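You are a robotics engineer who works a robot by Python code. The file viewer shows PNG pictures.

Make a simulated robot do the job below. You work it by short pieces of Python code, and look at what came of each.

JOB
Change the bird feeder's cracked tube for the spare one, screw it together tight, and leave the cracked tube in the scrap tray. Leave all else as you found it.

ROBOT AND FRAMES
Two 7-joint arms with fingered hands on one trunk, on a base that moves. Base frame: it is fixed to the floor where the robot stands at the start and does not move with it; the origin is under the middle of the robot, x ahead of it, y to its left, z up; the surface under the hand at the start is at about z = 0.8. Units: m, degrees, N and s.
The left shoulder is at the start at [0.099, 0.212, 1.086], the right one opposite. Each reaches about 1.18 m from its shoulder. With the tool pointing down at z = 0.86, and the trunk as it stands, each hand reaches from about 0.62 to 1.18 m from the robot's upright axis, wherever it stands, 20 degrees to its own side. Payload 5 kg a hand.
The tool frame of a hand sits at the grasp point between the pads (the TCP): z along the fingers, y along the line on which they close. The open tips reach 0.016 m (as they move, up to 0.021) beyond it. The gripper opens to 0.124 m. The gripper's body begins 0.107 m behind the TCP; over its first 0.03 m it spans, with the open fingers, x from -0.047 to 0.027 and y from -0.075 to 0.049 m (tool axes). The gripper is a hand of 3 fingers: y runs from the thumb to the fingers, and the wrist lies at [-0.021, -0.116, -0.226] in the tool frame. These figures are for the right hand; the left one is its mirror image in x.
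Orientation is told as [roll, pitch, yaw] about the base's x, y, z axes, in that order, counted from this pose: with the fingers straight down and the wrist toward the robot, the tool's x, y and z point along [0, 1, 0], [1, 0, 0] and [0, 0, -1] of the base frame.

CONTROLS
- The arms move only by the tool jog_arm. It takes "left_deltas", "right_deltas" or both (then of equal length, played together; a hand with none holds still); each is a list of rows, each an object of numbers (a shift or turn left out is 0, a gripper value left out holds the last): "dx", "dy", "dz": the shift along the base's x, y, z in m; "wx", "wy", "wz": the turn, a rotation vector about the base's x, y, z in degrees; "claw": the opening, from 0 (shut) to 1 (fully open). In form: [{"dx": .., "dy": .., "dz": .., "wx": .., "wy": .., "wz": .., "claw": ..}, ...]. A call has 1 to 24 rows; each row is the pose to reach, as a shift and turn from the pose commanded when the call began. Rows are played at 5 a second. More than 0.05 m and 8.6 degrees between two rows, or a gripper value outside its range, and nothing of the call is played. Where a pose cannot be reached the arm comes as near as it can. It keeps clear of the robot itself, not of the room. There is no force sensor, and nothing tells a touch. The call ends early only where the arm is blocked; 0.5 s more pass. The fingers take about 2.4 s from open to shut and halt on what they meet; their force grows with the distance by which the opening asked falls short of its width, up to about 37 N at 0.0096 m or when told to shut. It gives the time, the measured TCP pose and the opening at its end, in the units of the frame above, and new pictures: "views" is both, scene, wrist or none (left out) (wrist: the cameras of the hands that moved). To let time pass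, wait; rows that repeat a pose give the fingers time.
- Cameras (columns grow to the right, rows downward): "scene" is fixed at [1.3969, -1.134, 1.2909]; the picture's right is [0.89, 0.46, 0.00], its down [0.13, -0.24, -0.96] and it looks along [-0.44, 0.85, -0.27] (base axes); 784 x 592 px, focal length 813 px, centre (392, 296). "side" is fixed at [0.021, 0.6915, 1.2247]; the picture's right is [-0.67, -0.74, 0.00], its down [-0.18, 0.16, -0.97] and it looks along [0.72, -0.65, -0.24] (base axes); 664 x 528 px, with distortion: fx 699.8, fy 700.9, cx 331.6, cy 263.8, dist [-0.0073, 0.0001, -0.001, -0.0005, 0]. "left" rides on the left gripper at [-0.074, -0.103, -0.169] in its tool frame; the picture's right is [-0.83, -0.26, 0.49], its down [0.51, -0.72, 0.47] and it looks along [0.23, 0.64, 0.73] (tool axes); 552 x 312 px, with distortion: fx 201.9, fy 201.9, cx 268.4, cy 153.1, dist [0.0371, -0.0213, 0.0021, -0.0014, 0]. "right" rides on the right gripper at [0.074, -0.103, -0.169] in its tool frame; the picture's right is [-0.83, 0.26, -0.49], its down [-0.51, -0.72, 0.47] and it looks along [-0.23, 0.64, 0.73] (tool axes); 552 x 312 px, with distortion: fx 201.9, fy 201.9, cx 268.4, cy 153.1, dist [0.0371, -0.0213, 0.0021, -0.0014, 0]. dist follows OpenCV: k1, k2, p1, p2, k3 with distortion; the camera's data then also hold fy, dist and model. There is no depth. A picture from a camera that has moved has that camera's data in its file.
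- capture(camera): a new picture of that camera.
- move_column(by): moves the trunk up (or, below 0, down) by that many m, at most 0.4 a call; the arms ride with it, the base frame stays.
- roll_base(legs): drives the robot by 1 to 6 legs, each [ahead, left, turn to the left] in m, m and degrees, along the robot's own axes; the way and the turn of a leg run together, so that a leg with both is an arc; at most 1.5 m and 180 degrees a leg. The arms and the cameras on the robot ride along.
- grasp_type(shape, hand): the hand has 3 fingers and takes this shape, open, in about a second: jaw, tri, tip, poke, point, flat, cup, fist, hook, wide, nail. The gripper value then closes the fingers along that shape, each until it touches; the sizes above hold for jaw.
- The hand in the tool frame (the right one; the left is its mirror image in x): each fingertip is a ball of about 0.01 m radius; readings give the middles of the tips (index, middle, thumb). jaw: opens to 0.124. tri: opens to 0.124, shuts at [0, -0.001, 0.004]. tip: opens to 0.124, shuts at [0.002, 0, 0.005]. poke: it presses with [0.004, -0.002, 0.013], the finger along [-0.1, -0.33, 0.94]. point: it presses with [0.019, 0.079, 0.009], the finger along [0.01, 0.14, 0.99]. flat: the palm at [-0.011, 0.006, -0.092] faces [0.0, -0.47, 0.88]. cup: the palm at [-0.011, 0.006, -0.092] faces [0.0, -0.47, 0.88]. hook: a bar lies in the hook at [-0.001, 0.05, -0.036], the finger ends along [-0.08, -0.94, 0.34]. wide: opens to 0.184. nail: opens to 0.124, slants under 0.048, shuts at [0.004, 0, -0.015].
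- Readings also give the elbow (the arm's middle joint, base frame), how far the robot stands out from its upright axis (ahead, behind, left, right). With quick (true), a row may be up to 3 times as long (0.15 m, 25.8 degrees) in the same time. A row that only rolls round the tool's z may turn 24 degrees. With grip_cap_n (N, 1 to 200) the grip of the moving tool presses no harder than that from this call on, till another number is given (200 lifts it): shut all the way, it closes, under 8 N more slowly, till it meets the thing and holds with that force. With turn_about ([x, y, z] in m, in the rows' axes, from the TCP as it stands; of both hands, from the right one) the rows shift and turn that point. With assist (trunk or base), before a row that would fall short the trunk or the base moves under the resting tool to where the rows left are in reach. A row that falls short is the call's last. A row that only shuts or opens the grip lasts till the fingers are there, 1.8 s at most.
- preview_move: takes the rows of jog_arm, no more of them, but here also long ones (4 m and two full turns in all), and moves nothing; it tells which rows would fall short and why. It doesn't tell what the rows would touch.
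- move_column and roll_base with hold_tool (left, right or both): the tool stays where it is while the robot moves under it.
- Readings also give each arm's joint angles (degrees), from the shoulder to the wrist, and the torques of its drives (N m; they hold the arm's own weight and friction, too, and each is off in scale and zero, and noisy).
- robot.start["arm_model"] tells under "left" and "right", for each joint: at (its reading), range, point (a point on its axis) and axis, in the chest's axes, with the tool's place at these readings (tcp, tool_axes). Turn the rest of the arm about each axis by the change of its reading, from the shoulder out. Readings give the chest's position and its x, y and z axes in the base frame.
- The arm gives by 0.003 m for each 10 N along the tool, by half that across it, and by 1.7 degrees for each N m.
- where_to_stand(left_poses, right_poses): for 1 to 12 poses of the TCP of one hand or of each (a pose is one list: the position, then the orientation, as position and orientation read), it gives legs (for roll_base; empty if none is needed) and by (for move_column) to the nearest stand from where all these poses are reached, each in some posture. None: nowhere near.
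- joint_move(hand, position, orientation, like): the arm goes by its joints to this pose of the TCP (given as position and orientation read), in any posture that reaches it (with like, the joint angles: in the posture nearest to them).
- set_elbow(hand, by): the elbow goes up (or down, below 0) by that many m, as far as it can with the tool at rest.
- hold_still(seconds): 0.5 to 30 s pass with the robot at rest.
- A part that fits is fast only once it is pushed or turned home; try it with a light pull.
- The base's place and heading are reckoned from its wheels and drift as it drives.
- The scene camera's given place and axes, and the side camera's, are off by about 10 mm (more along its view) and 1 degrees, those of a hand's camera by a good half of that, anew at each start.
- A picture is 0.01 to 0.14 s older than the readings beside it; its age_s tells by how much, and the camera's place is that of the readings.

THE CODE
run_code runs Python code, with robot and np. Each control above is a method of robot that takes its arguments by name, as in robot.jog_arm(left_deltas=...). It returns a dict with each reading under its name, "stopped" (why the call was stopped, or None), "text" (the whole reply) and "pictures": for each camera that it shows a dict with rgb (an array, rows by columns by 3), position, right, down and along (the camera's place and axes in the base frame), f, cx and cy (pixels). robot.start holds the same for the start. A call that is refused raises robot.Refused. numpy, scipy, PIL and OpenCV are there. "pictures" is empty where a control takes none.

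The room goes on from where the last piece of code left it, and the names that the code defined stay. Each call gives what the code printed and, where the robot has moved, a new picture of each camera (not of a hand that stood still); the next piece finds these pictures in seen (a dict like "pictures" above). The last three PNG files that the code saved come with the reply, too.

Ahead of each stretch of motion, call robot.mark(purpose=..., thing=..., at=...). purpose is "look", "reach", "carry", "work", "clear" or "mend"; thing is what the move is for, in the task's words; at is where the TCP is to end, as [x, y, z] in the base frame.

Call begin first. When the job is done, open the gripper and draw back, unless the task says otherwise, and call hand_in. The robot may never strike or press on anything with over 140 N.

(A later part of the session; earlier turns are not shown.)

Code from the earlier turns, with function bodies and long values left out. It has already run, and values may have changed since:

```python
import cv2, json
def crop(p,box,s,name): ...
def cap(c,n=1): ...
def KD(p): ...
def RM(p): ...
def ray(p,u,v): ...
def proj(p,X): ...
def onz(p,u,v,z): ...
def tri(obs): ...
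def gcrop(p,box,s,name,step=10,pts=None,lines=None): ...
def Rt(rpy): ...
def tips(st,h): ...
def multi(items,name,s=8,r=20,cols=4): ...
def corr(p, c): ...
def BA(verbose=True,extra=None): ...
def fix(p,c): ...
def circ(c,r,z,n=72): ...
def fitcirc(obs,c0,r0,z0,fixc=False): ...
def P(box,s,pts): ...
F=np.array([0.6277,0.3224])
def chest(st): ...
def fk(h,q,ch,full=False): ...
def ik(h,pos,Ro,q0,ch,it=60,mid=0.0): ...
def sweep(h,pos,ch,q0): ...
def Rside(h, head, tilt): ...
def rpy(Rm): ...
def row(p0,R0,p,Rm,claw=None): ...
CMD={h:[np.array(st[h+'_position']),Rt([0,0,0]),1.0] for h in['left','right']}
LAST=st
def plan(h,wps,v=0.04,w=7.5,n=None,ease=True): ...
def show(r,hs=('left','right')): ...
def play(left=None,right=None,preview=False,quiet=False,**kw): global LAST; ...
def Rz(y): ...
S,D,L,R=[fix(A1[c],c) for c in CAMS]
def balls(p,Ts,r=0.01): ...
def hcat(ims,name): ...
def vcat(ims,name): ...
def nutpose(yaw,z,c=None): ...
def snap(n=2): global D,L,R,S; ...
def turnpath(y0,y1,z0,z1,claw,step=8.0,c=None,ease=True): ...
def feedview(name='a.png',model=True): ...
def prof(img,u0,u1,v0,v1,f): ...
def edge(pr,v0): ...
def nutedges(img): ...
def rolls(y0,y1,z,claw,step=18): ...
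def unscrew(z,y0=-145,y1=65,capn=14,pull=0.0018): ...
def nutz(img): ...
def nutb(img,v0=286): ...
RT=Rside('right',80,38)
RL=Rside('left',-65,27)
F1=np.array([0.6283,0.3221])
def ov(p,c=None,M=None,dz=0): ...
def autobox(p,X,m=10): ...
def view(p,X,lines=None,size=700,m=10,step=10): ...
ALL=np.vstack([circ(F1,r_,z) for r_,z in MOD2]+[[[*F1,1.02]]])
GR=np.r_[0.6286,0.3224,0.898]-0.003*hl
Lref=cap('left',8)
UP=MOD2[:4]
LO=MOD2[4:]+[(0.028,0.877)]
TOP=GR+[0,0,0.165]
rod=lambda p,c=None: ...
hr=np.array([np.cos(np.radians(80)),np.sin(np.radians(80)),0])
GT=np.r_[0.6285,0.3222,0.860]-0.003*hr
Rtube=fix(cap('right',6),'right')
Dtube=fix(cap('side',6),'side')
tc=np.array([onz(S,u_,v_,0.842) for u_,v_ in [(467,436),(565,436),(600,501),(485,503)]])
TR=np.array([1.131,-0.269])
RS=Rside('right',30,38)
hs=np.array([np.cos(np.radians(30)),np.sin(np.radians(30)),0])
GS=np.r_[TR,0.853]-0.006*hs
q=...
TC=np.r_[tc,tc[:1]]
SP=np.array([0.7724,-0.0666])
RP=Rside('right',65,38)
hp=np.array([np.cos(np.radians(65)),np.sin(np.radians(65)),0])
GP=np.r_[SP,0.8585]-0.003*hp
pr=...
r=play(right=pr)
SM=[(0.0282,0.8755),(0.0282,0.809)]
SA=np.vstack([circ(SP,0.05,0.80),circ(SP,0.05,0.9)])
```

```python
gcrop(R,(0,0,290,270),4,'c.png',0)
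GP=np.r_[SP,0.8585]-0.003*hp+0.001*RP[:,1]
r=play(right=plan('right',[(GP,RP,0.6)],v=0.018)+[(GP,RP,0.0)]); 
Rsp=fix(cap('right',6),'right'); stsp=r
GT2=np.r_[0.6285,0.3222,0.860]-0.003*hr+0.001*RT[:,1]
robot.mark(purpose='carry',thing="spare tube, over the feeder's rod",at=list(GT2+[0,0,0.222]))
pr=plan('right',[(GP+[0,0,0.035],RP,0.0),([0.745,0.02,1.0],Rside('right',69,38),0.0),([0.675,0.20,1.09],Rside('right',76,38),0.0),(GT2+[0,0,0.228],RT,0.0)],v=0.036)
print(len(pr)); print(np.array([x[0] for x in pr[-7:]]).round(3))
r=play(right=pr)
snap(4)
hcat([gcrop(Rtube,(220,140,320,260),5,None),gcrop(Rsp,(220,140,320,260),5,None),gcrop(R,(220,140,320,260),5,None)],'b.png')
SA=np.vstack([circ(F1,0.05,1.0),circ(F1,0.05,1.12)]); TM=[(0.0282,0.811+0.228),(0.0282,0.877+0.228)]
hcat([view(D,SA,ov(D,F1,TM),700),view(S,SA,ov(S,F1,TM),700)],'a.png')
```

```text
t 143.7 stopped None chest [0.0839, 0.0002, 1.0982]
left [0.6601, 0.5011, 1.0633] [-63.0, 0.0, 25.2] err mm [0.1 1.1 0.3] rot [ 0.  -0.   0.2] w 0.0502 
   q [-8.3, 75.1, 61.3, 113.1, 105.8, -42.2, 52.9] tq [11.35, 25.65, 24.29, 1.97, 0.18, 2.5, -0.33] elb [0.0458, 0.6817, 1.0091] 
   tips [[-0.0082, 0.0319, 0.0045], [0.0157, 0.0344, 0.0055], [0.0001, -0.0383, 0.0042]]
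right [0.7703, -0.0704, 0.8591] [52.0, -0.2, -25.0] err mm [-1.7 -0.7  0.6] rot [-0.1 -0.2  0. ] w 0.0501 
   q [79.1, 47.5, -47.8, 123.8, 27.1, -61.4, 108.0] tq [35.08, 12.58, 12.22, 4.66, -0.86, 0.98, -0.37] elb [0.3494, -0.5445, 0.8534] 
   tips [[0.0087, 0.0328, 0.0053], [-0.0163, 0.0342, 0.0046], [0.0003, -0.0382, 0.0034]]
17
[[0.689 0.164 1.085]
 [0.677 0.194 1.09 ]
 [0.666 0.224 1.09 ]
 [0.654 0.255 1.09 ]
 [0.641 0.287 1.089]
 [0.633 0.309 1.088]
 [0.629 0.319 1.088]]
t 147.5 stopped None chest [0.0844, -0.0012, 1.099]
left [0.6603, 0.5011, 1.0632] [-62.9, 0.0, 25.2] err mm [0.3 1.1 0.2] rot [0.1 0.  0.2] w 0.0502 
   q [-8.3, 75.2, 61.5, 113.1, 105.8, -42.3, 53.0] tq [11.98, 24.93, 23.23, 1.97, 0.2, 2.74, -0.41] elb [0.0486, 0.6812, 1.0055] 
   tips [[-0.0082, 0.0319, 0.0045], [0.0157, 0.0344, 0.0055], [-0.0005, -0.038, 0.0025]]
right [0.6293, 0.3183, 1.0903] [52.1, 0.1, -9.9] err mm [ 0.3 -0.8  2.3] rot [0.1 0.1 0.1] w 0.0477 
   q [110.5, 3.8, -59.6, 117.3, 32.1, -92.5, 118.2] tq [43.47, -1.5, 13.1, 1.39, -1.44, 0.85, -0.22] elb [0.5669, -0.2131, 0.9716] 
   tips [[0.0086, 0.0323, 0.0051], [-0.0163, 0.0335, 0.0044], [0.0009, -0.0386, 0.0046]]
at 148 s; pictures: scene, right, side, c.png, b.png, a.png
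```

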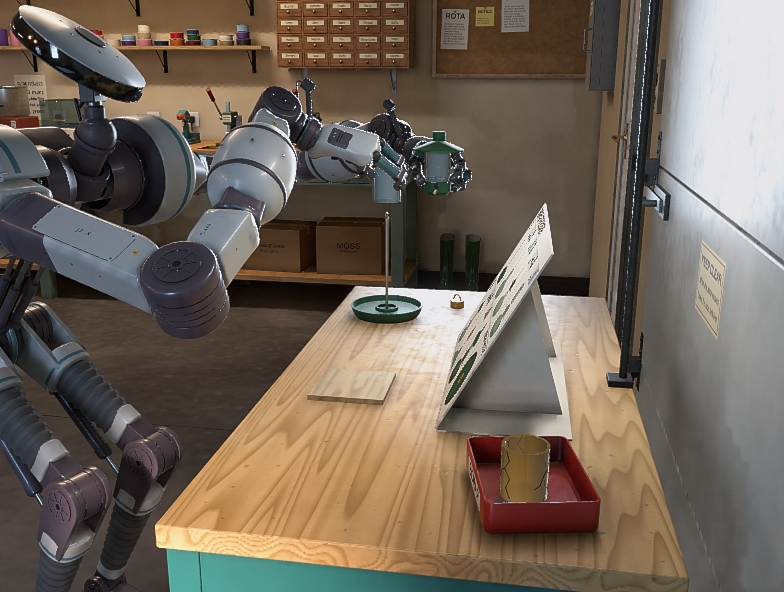

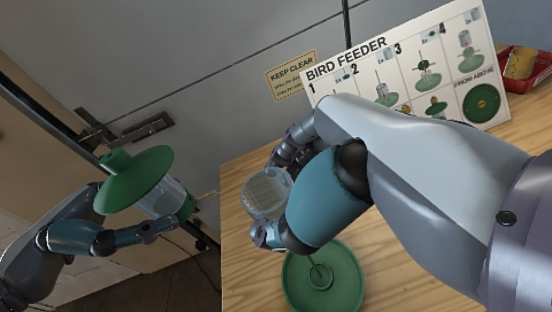

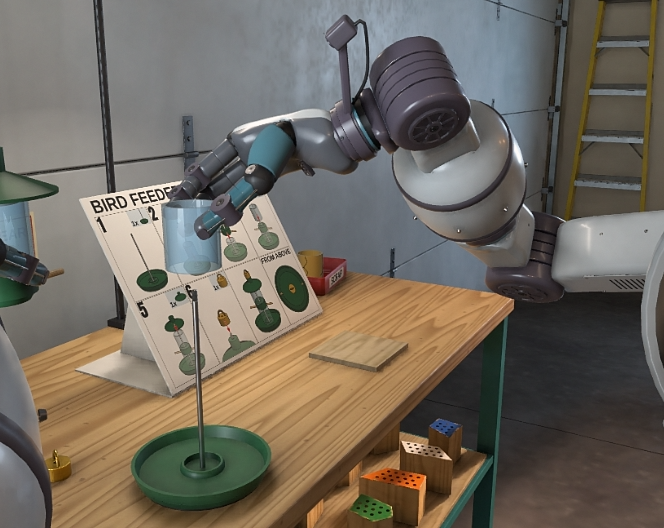

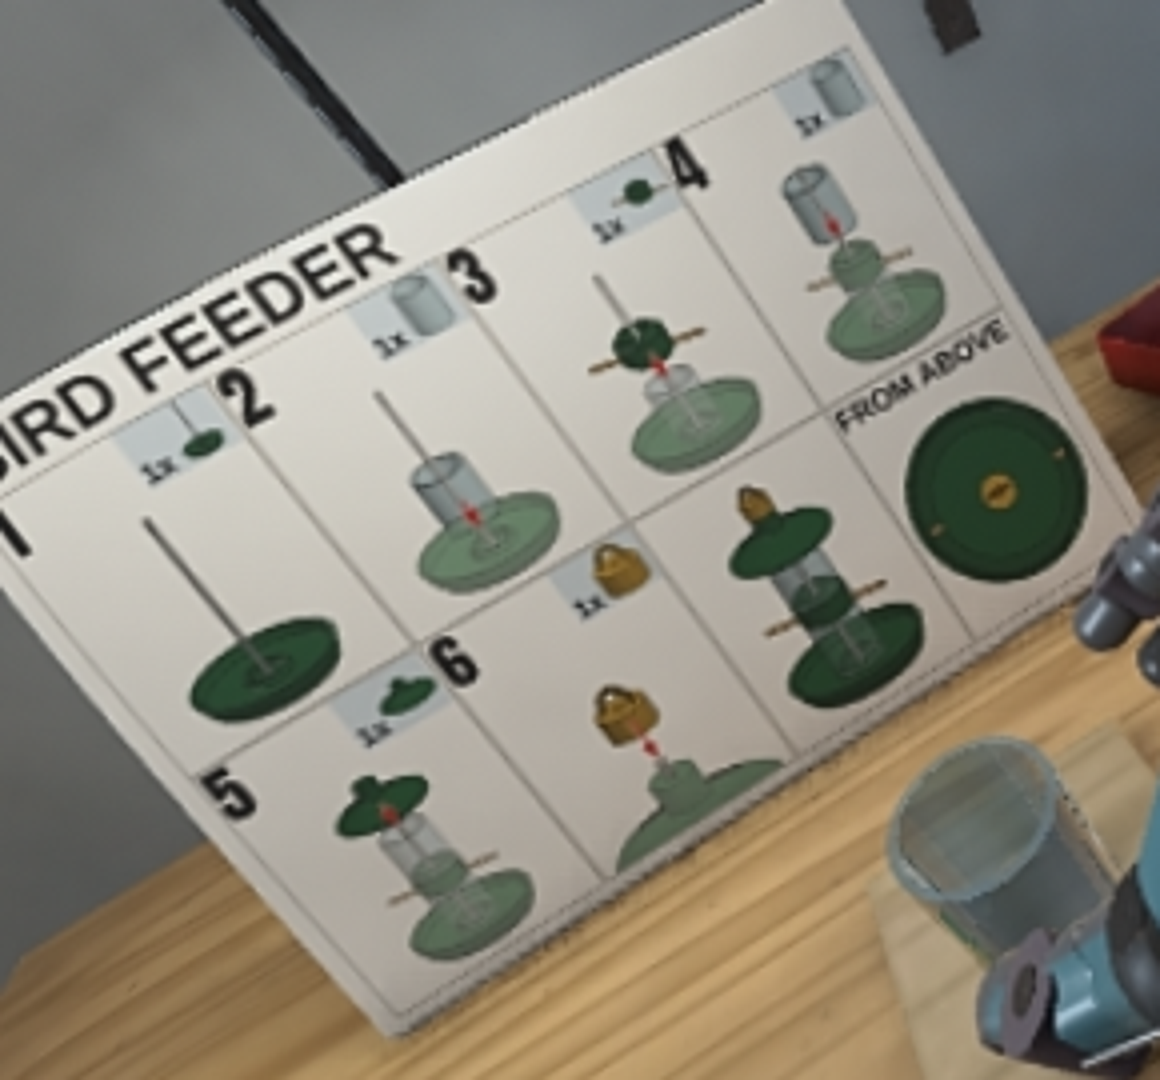

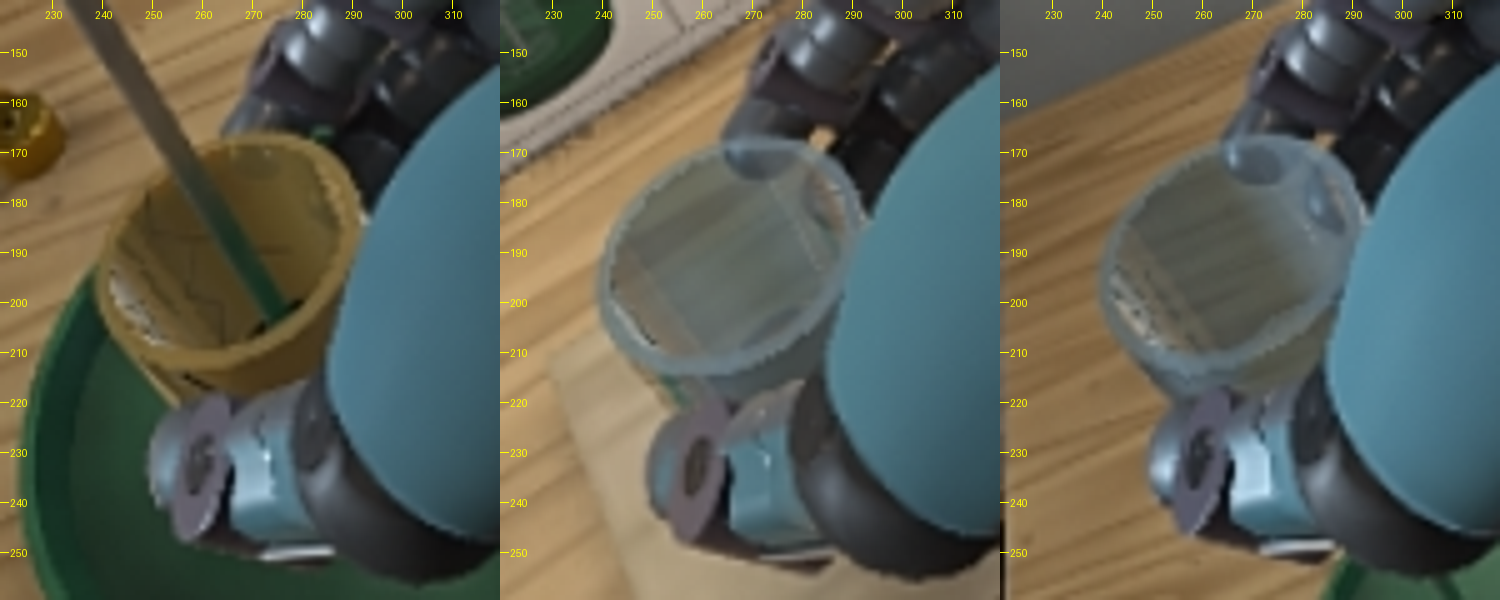

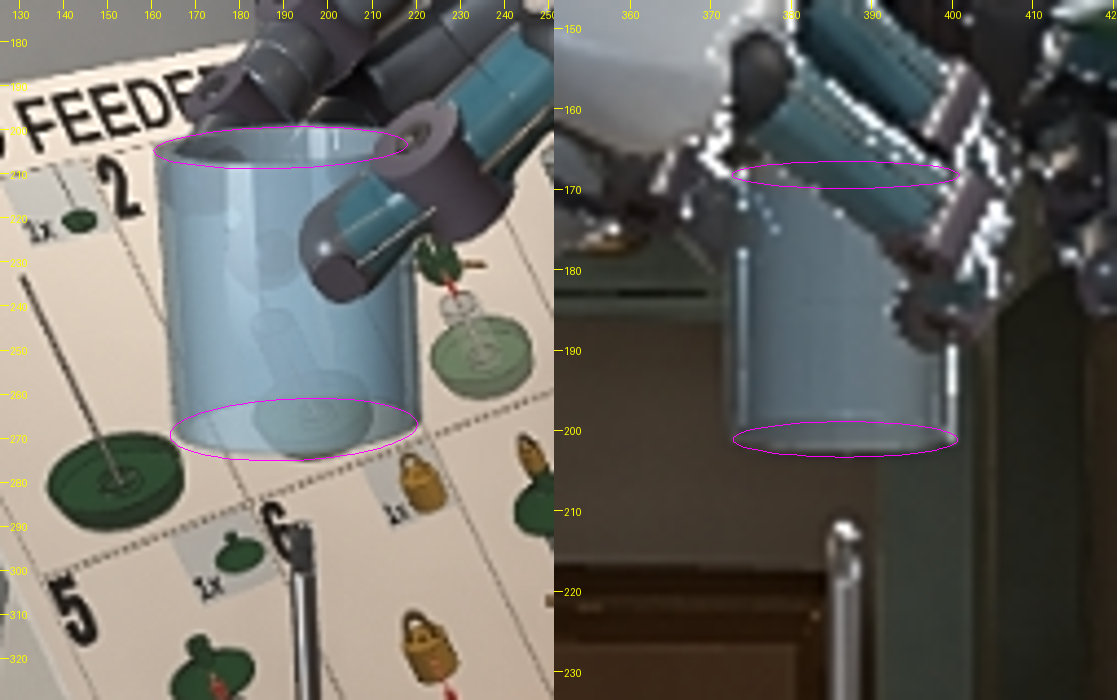

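```python
robot.mark(purpose='carry',thing="spare tube, down onto the dish",at=list(GT2))
r=play(right=plan('right',[(GT2+[0,0,0.014],RT,0.0)],v=0.024),quiet=True); show(r,['right'])
snap(6)
SA=np.vstack([circ(F1,0.04,0.80),circ(F1,0.04,0.90)]); TM=[(0.0282,0.811+0.014),(0.0282,0.877+0.014),(0.0245,0.811)]
hcat([view(D,SA,ov(D,F1,TM),700),view(S,SA,ov(S,F1,TM),700)],'a.png')
hcat([view(D,SA,None,700),view(S,SA,None,700)],'b.png')
```

```text
t 150.2 stopped None chest [0.0839, -0.0006, 1.099]
right [0.6293, 0.3194, 0.8753] [52.2, 0.1, -9.8] err mm [0.3 0.3 1.3] rot [0.2 0.1 0.2] w 0.0483 
   q [95.0, 10.5, -73.9, 118.2, 13.9, -78.5, 122.0] tq [41.77, -2.66, 13.4, 5.2, -1.24, 0.53, -0.48] elb [0.5134, -0.2656, 0.8457] 
   tips [[0.0077, 0.0316, 0.0057], [-0.0163, 0.0335, 0.0044], [-0.0004, -0.0382, 0.0026]]
at 150 s; pictures: scene, right, side, a.png, b.png
```

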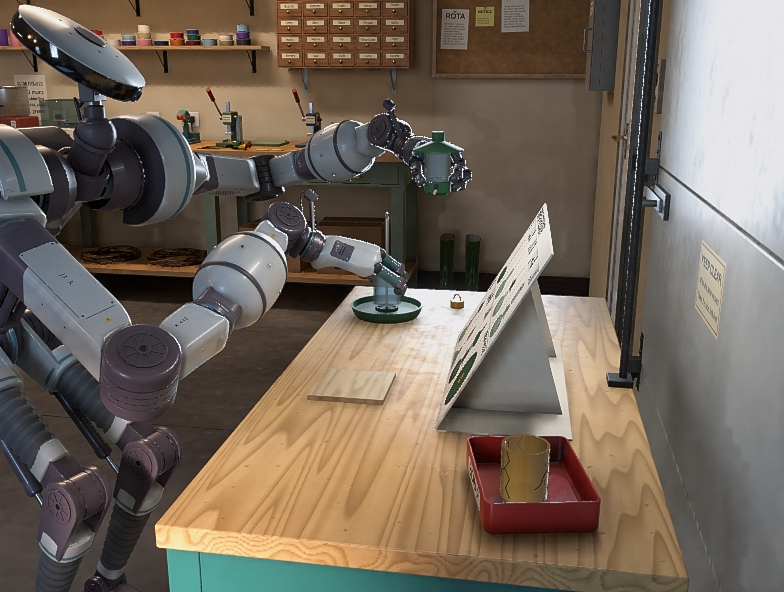

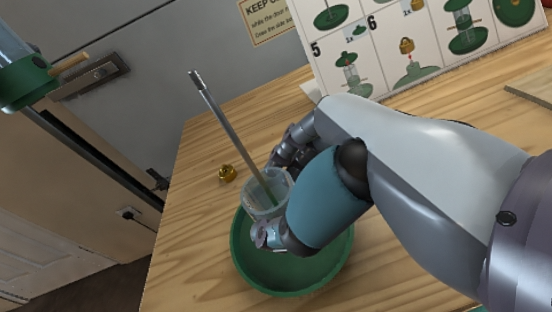

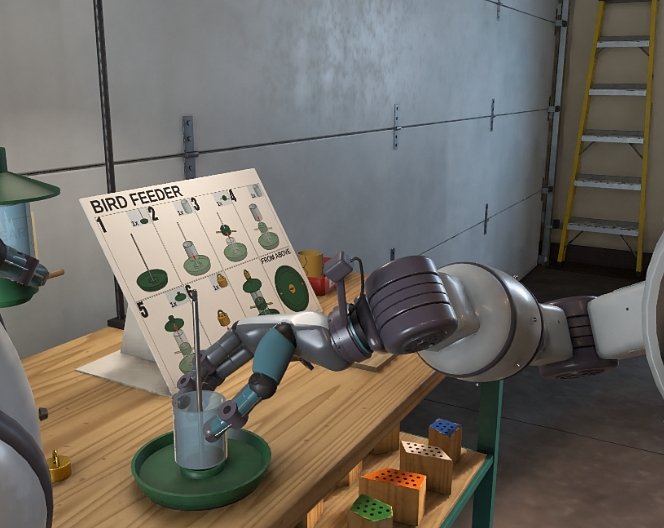

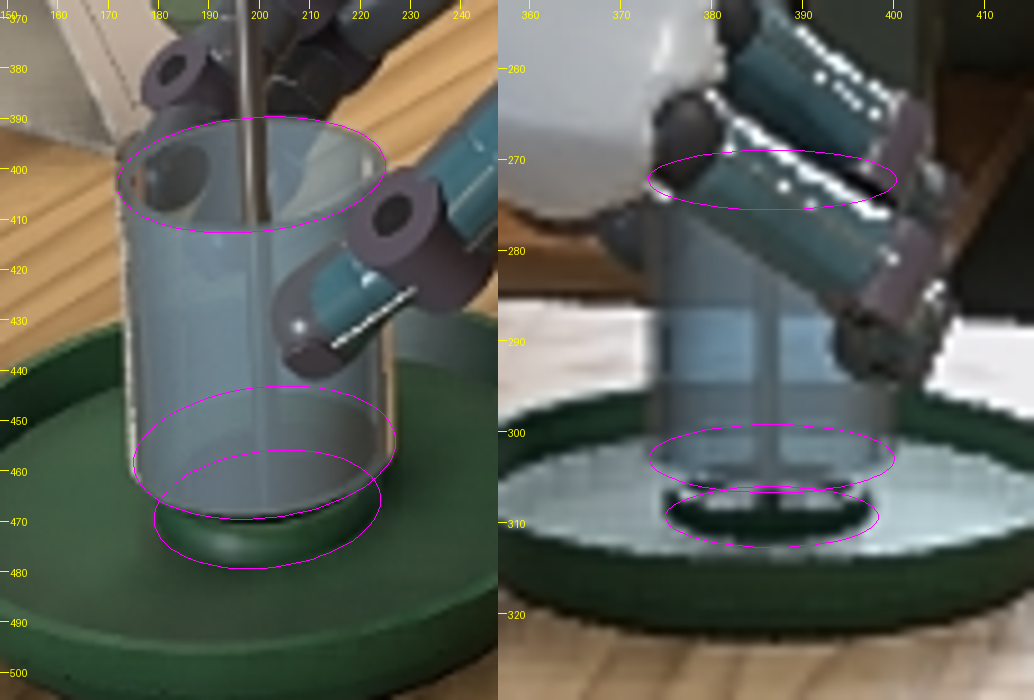

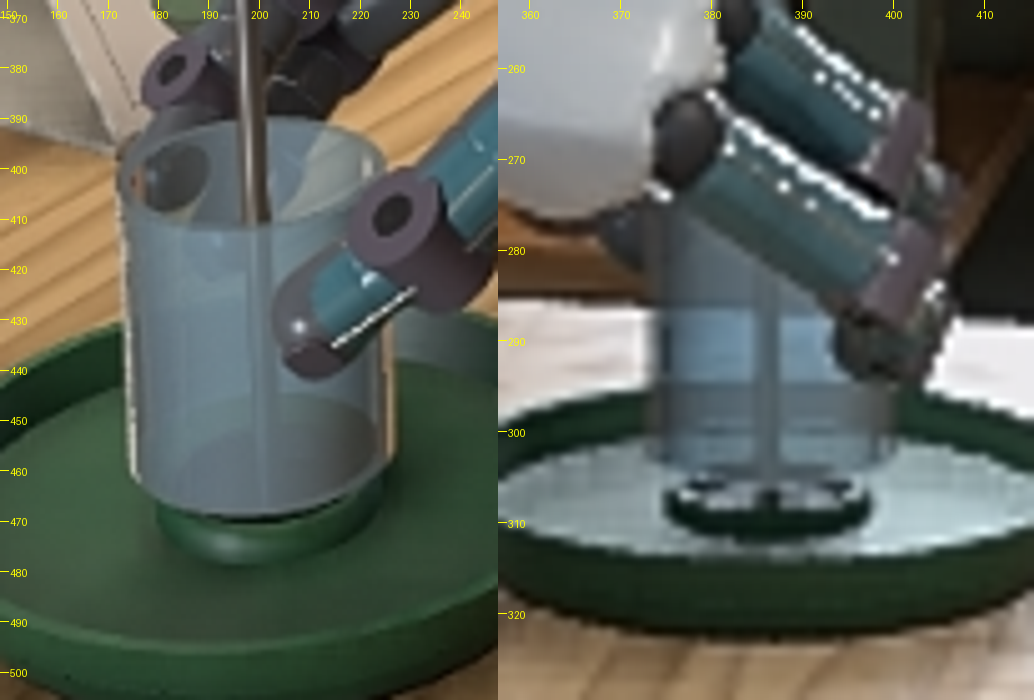

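```python
r=play(right=plan('right',[(GT2+[-0.0002,0,-0.002],RT,0.0)],v=0.004,ease=False),quiet=True); show(r,['right'])
snap(6)
TM=[(0.0282,0.811),(0.0282,0.877)]
hcat([view(D,SA,ov(D,F1,TM),520),view(Dtube,SA,ov(D,F1,TM),520),view(S,SA,ov(S,F1,TM),520)],'a.png')
```

```text
t 151.4 stopped None chest [0.0839, -0.0006, 1.0991]
right [0.629, 0.3189, 0.8612] [52.3, -0.2, -10.1] err mm [ 0.2 -0.2  3.2] rot [ 0.3 -0.2 -0.1] w 0.0484 
   q [93.5, 10.9, -74.5, 118.0, 12.3, -77.5, 121.9] tq [38.23, -2.53, 8.93, 5.87, -0.21, 0.52, -0.54] elb [0.5043, -0.2681, 0.8375] 
   tips [[0.0081, 0.0333, 0.0055], [-0.0163, 0.0335, 0.0044], [-0.0004, -0.0382, 0.0026]]
at 151 s; pictures: scene, right, side, a.png
```

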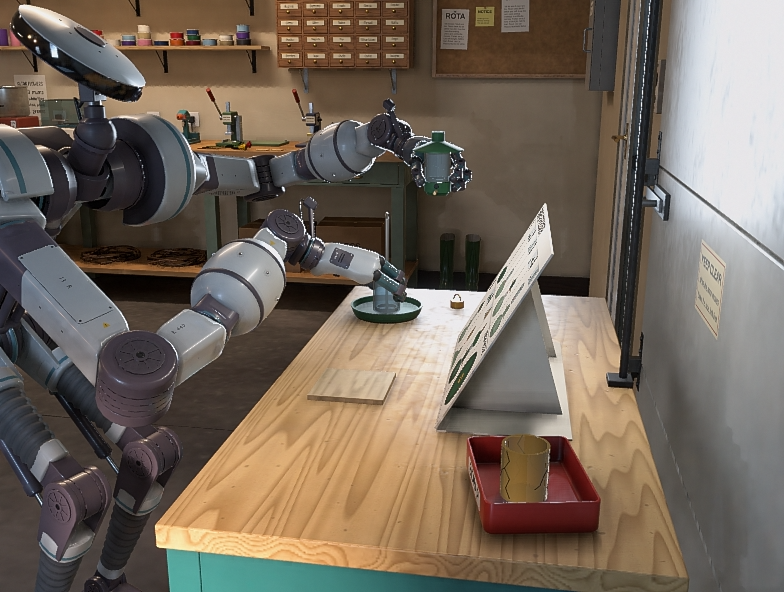

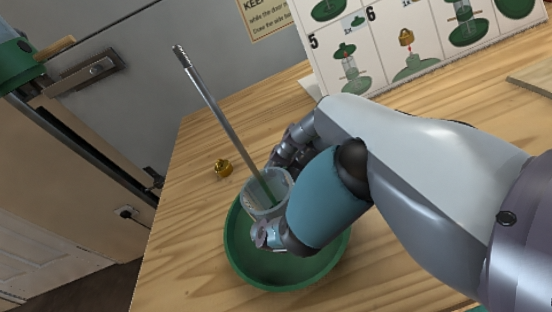

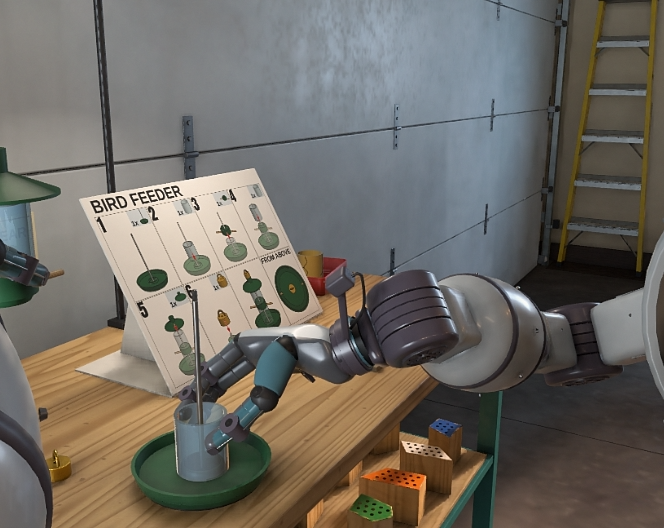

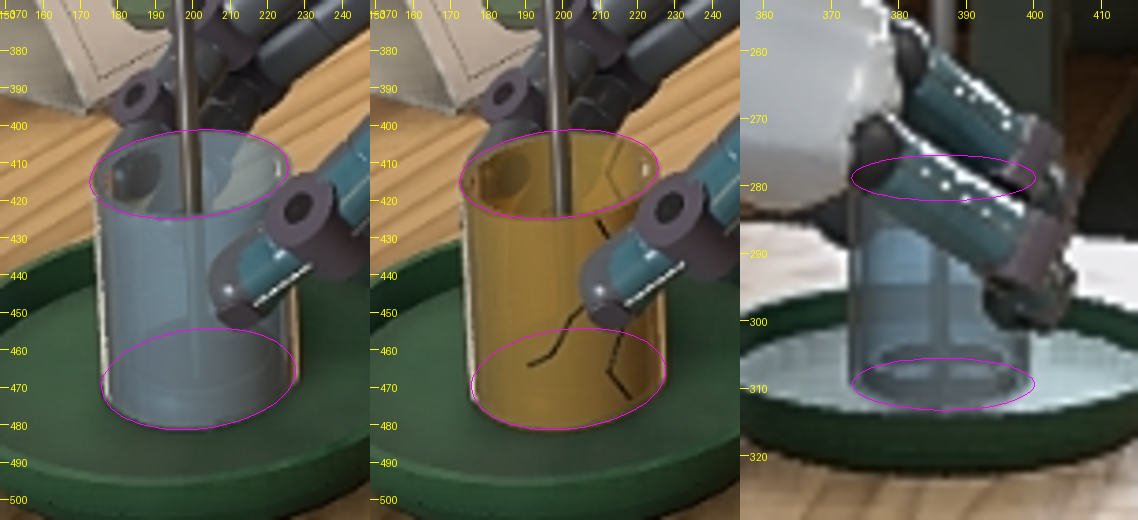

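```python
WAIT=np.r_[F,0.855]-0.16*RT[:,2]
robot.mark(purpose='clear',thing="spare tube",at=list(WAIT))
r=play(right=[(CMD['right'][0],RT,0.66)],quiet=True)
robot.mark(purpose='carry',thing="perch ring with upper tube and roof, back over the rod",at=list(TOP+[0,0,-0.008]))
pl=plan('left',[(TOP+[0,0.012,0],RL,0.0),(TOP+[0,0,-0.008],RL,0.0)],v=0.014)
pr=plan('right',[(GT2-0.05*RT[:,2],RT,0.66),(WAIT,RT,0.6)],v=0.02)
r=play(pl,pr)
snap(8)
DZ=0.157
ALL3=np.vstack([circ(F1,r_,z+DZ) for r_,z in UP]+[[[*F1,0.98]]])
hcat([view(R,ALL3,ov(R,M=UP,dz=DZ)+rod(R),800),view(S,ALL3,ov(S,M=UP,dz=DZ)+rod(S),800)],'a.png')
hcat([gcrop(Lref,(220,95,360,260),5,None),gcrop(L,(220,95,360,260),5,None)],'b.png')
hcat([view(S,ALL,ov(S,M=LO)+rod(S),800),view(R,ALL,ov(R,M=LO)+rod(R),800)],'c.png')
```

```text
t 156.5 stopped None chest [0.084, -0.0007, 1.0988]
left [0.6293, 0.3251, 1.056] [-62.9, -0.1, 24.8] err mm [ 2. -0.  1.] rot [ 0.1 -0.  -0.2] w 0.049 
   q [-10.4, 78.8, 59.5, 134.2, 76.5, -37.0, 90.1] tq [11.76, 19.64, 21.62, -0.27, -0.82, 2.53, -0.42] elb [0.0645, 0.6884, 1.0295] 
   tips [[-0.0082, 0.0319, 0.0045], [0.0157, 0.0344, 0.0055], [-0.0001, -0.0384, 0.004]]
right [0.6056, 0.1996, 0.9549] [52.3, 0.1, -9.9] err mm [-0.2  1.4  1.4] rot [0.3 0.  0.1] w 0.0739 
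   q [98.7, 22.8, -65.7, 133.1, 25.7, -83.8, 120.5] tq [39.08, 1.6, 11.7, 1.34, -1.24, 0.75, -0.6] elb [0.5085, -0.3672, 0.8914] 
   tips [[0.0102, 0.0472, 0.0045], [-0.0158, 0.0466, 0.005], [0.0004, -0.0479, 0.0035]]
at 156 s; pictures: scene, right, left, side, a.png, b.png, c.png
```

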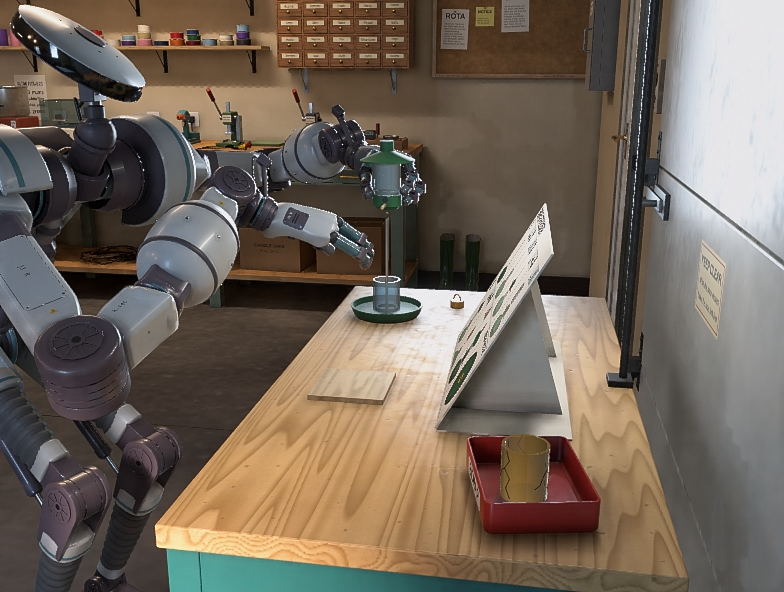

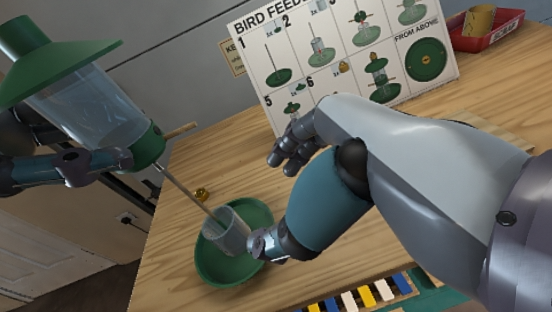

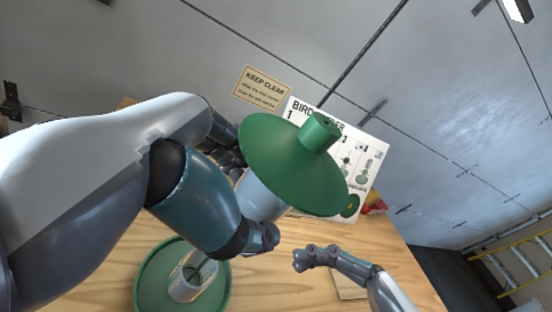

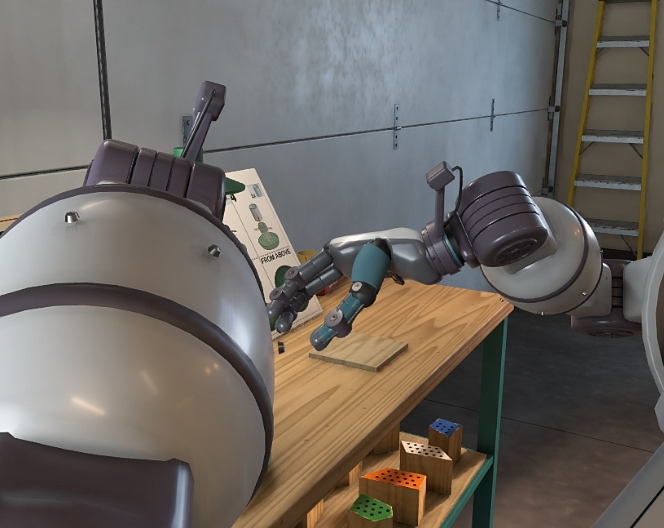

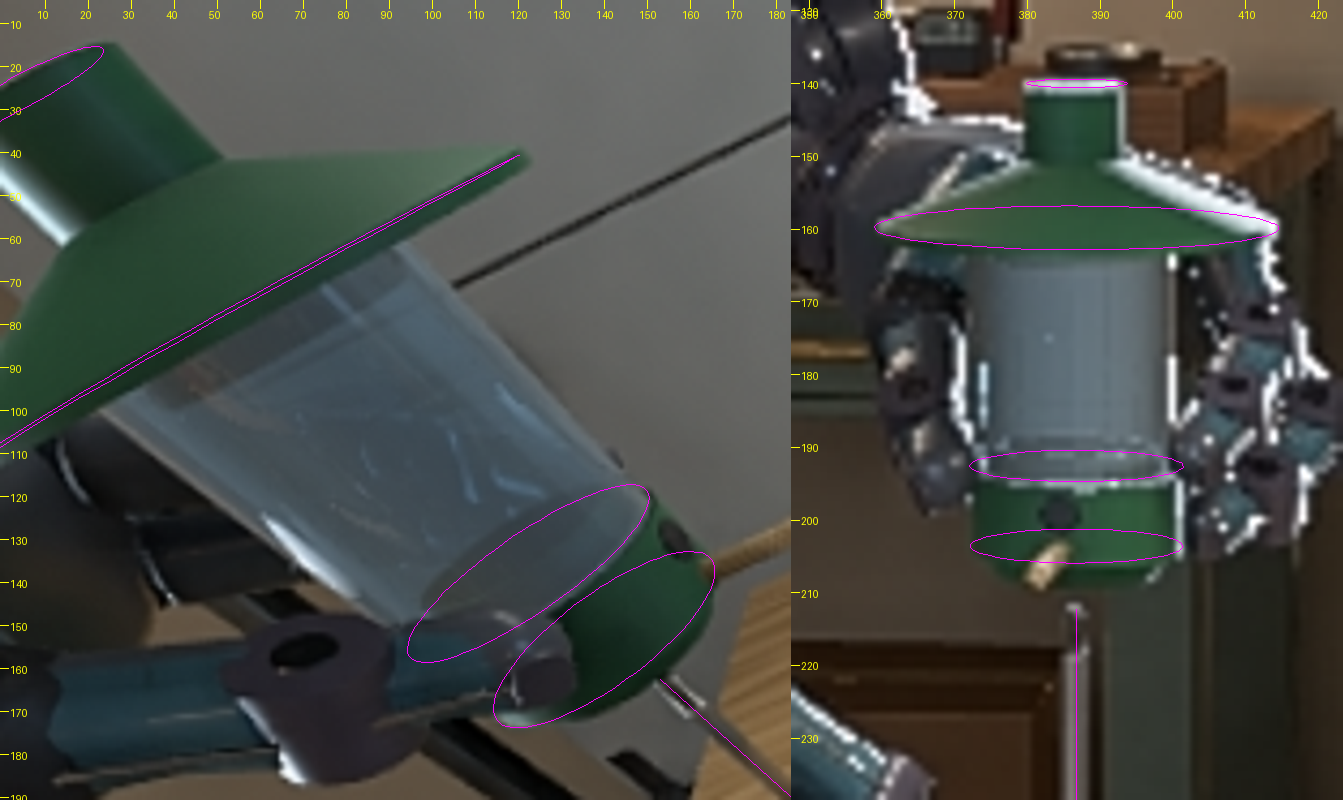

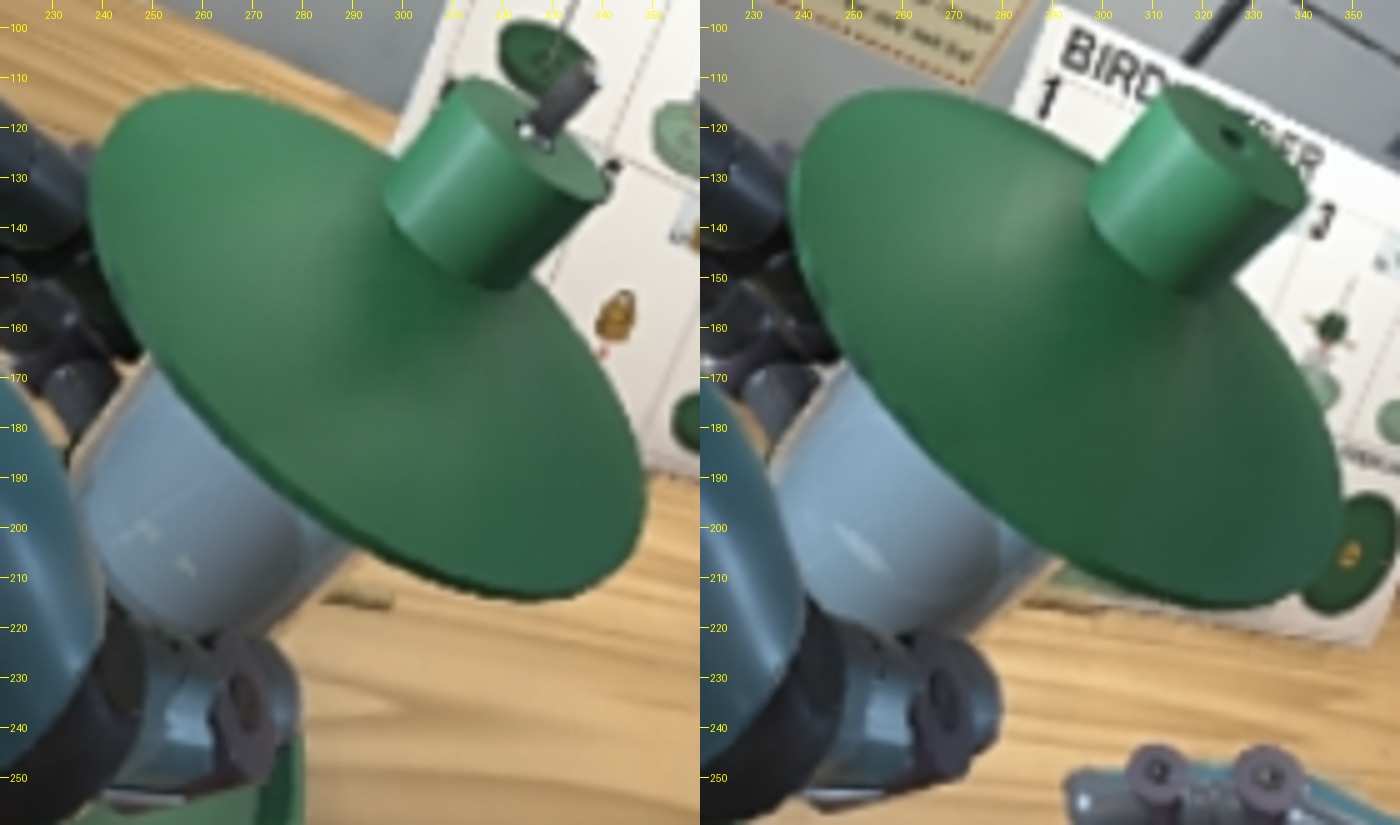

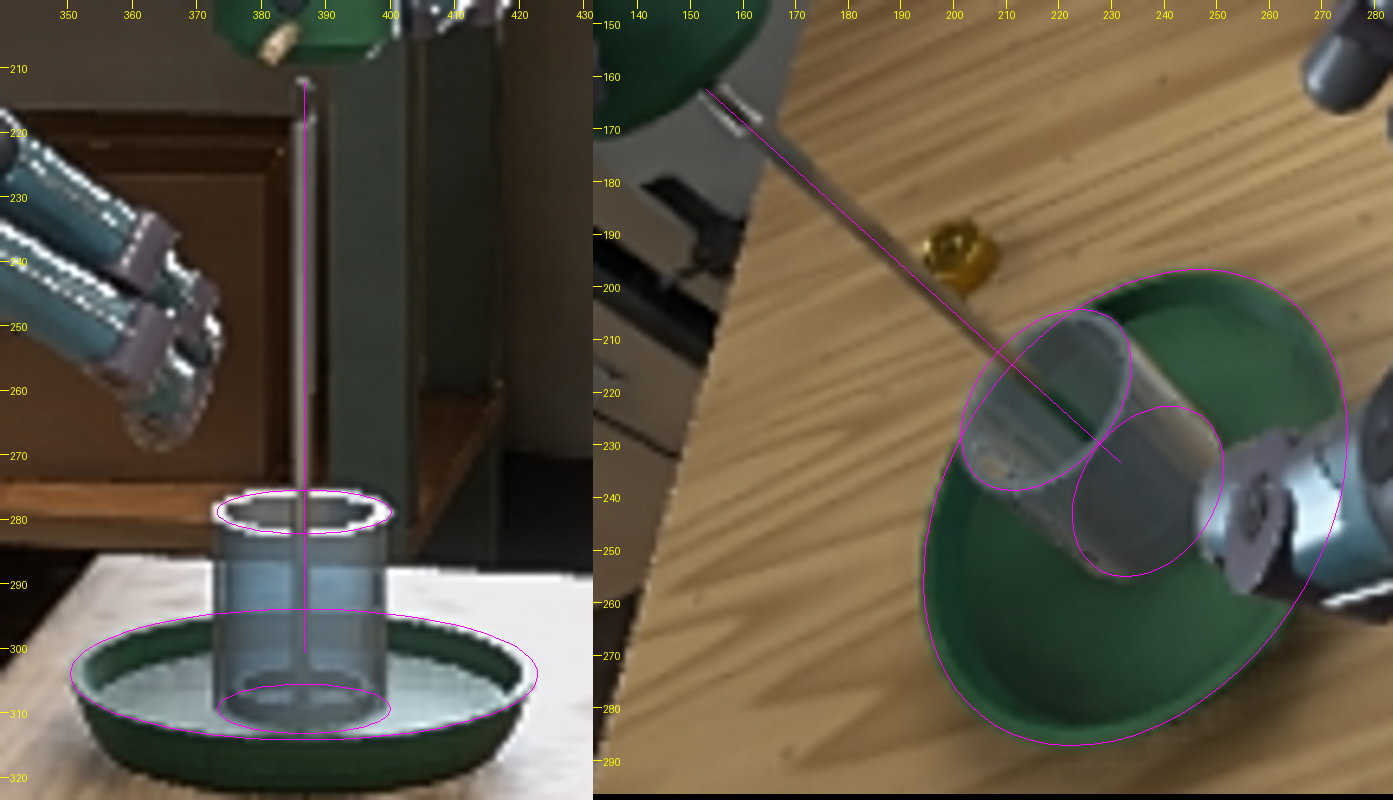

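```python
robot.mark(purpose='carry',thing="perch ring with upper tube and roof, onto the rod",at=list(GR))
def stackview(DZ):
    snap(5)
    A=np.vstack([circ(F1,r_,z+DZ) for r_,z in UP]+[[[*F1,0.86+DZ-0.03]]])
    hcat([view(R,A,ov(R,M=UP,dz=DZ)+rod(R),750),view(S,np.vstack([A,ALL]),ov(S,M=UP,dz=DZ)+ov(S,M=LO),900)],'a.png')
    hcat([gcrop(Lref,(220,95,360,260),4,None),gcrop(L,(220,95,360,260),4,None)],'b.png')
r=play(left=plan('left',[(GR+[-0.0004,0,0.135],RL,0.0)],v=0.003),quiet=True); show(r,['left'])
stackview(0.135)
```

```text
t 158.9 stopped None chest [0.0825, 0.0001, 1.1004]
left [0.6271, 0.3254, 1.0328] [-62.9, -0.1, 24.8] err mm [ 0.2  0.3 -0.2] rot [ 0.1 -0.  -0.2] w 0.0489 
   q [-12.0, 77.9, 57.3, 134.7, 73.5, -34.5, 90.6] tq [11.7, 20.18, 21.15, 1.26, -1.07, 2.7, -0.4] elb [0.0591, 0.6834, 1.0268] 
   tips [[-0.0082, 0.0319, 0.0045], [0.0144, 0.0343, 0.0049], [-0.0001, -0.0384, 0.004]]
at 159 s; pictures: scene, left, side, a.png, b.png
```

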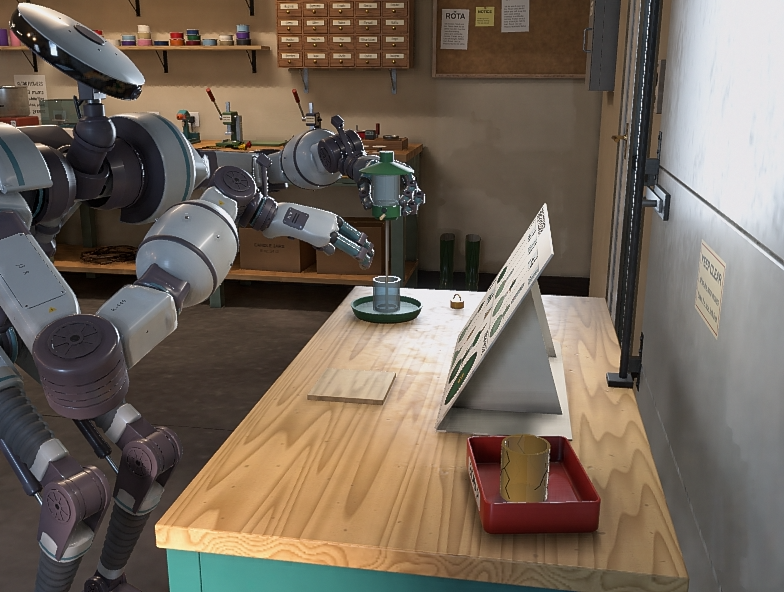

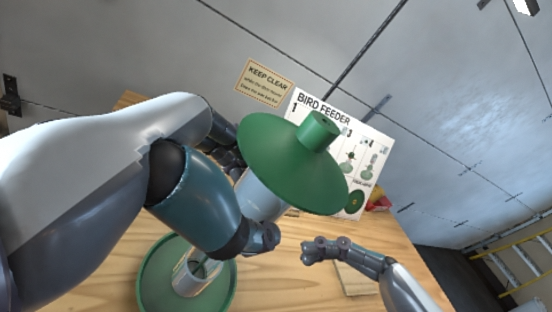

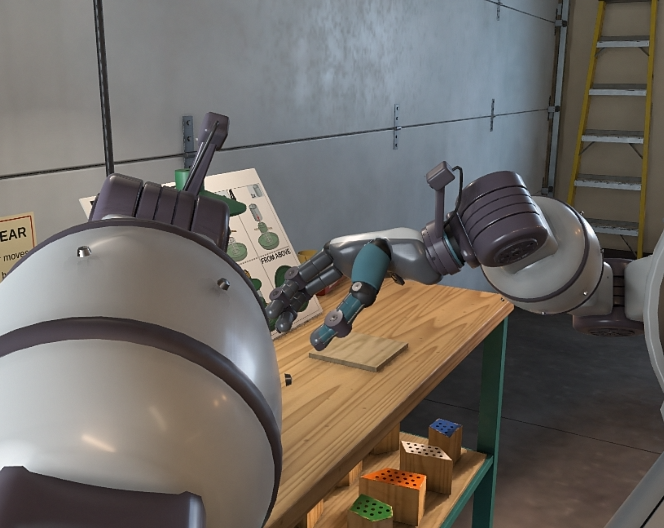

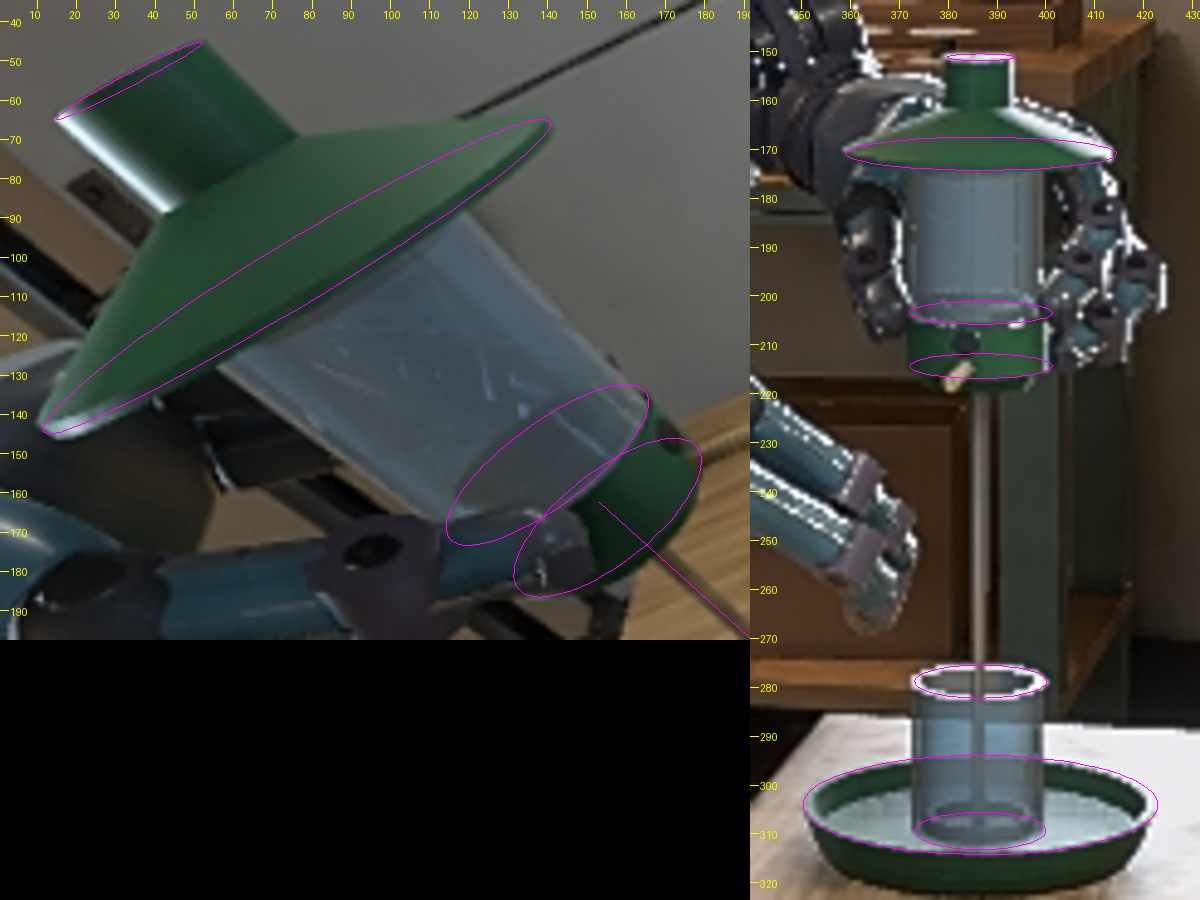

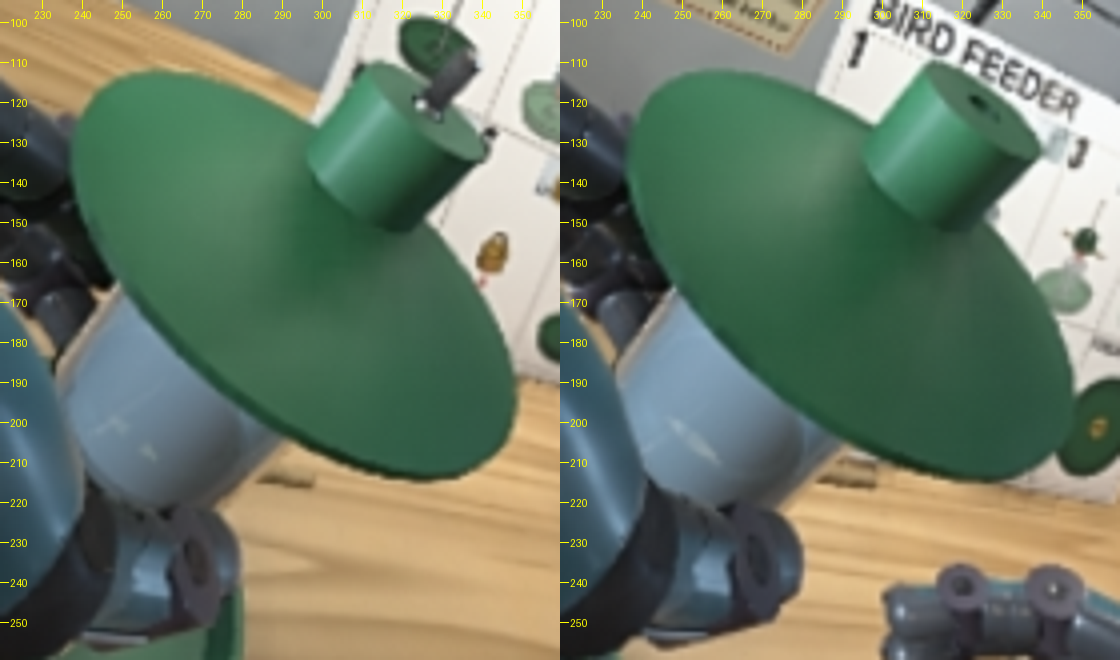

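```python
def roofpos():
    a=cap('left',3)['rgb'].astype(float)[95:225,230:360]
    m=(a[...,1]>a[...,0]*1.25)&(a[...,1]>a[...,2]*1.08)&(a[...,1]>45)
    m=cv2.morphologyEx(m.astype(np.uint8),cv2.MORPH_OPEN,np.ones((7,7),np.uint8))
    n,lab,stt,cen=cv2.connectedComponentsWithStats(m); i=1+stt[1:,4].argmax(); return (cen[i]+[230,95]).round(1),stt[i,4]
print(roofpos())
r=play(left=plan('left',[(GR+[-0.0002,0,0.10],RL,0.0)],v=0.006,ease=False),quiet=True); e=r['left_position'][2]-CMD['left'][0][2]; print(r['left_position'],e,roofpos())
assert abs(e)<0.0025
r=play(left=plan('left',[(GR+[0,0,0.062],RL,0.0)],v=0.01,ease=False)+[(GR+[0,0,z],RL,0.0) for z in np.arange(0.058,0.041,-0.004)],quiet=True); show(r,['left']); print(roofpos())
stackview(0.042)
```

```text
(array([295.7, 160.7]), np.int32(8199))
[0.6266, 0.3242, 0.9981] 9.999999999998899e-05 (array([294. , 161.1]), np.int32(8244))
t 162.7 stopped None chest [0.0836, 0.0006, 1.0952]
left [0.6289, 0.3238, 0.9399] [-63.0, 0.0, 24.8] err mm [ 1.6 -1.3 -0.1] rot [ 0.   0.  -0.2] w 0.0486 
   q [-17.9, 77.3, 49.6, 134.2, 60.2, -24.4, 95.4] tq [11.69, 18.37, 23.27, 3.62, -0.68, 2.44, -0.31] elb [0.0489, 0.6811, 1.0183] 
   tips [[-0.0082, 0.0319, 0.0045], [0.0152, 0.0353, 0.0049], [0.0001, -0.0372, 0.004]]
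(array([294.3, 160.2]), np.int32(8078))
at 163 s; pictures: scene, left, side, a.png, b.png
```

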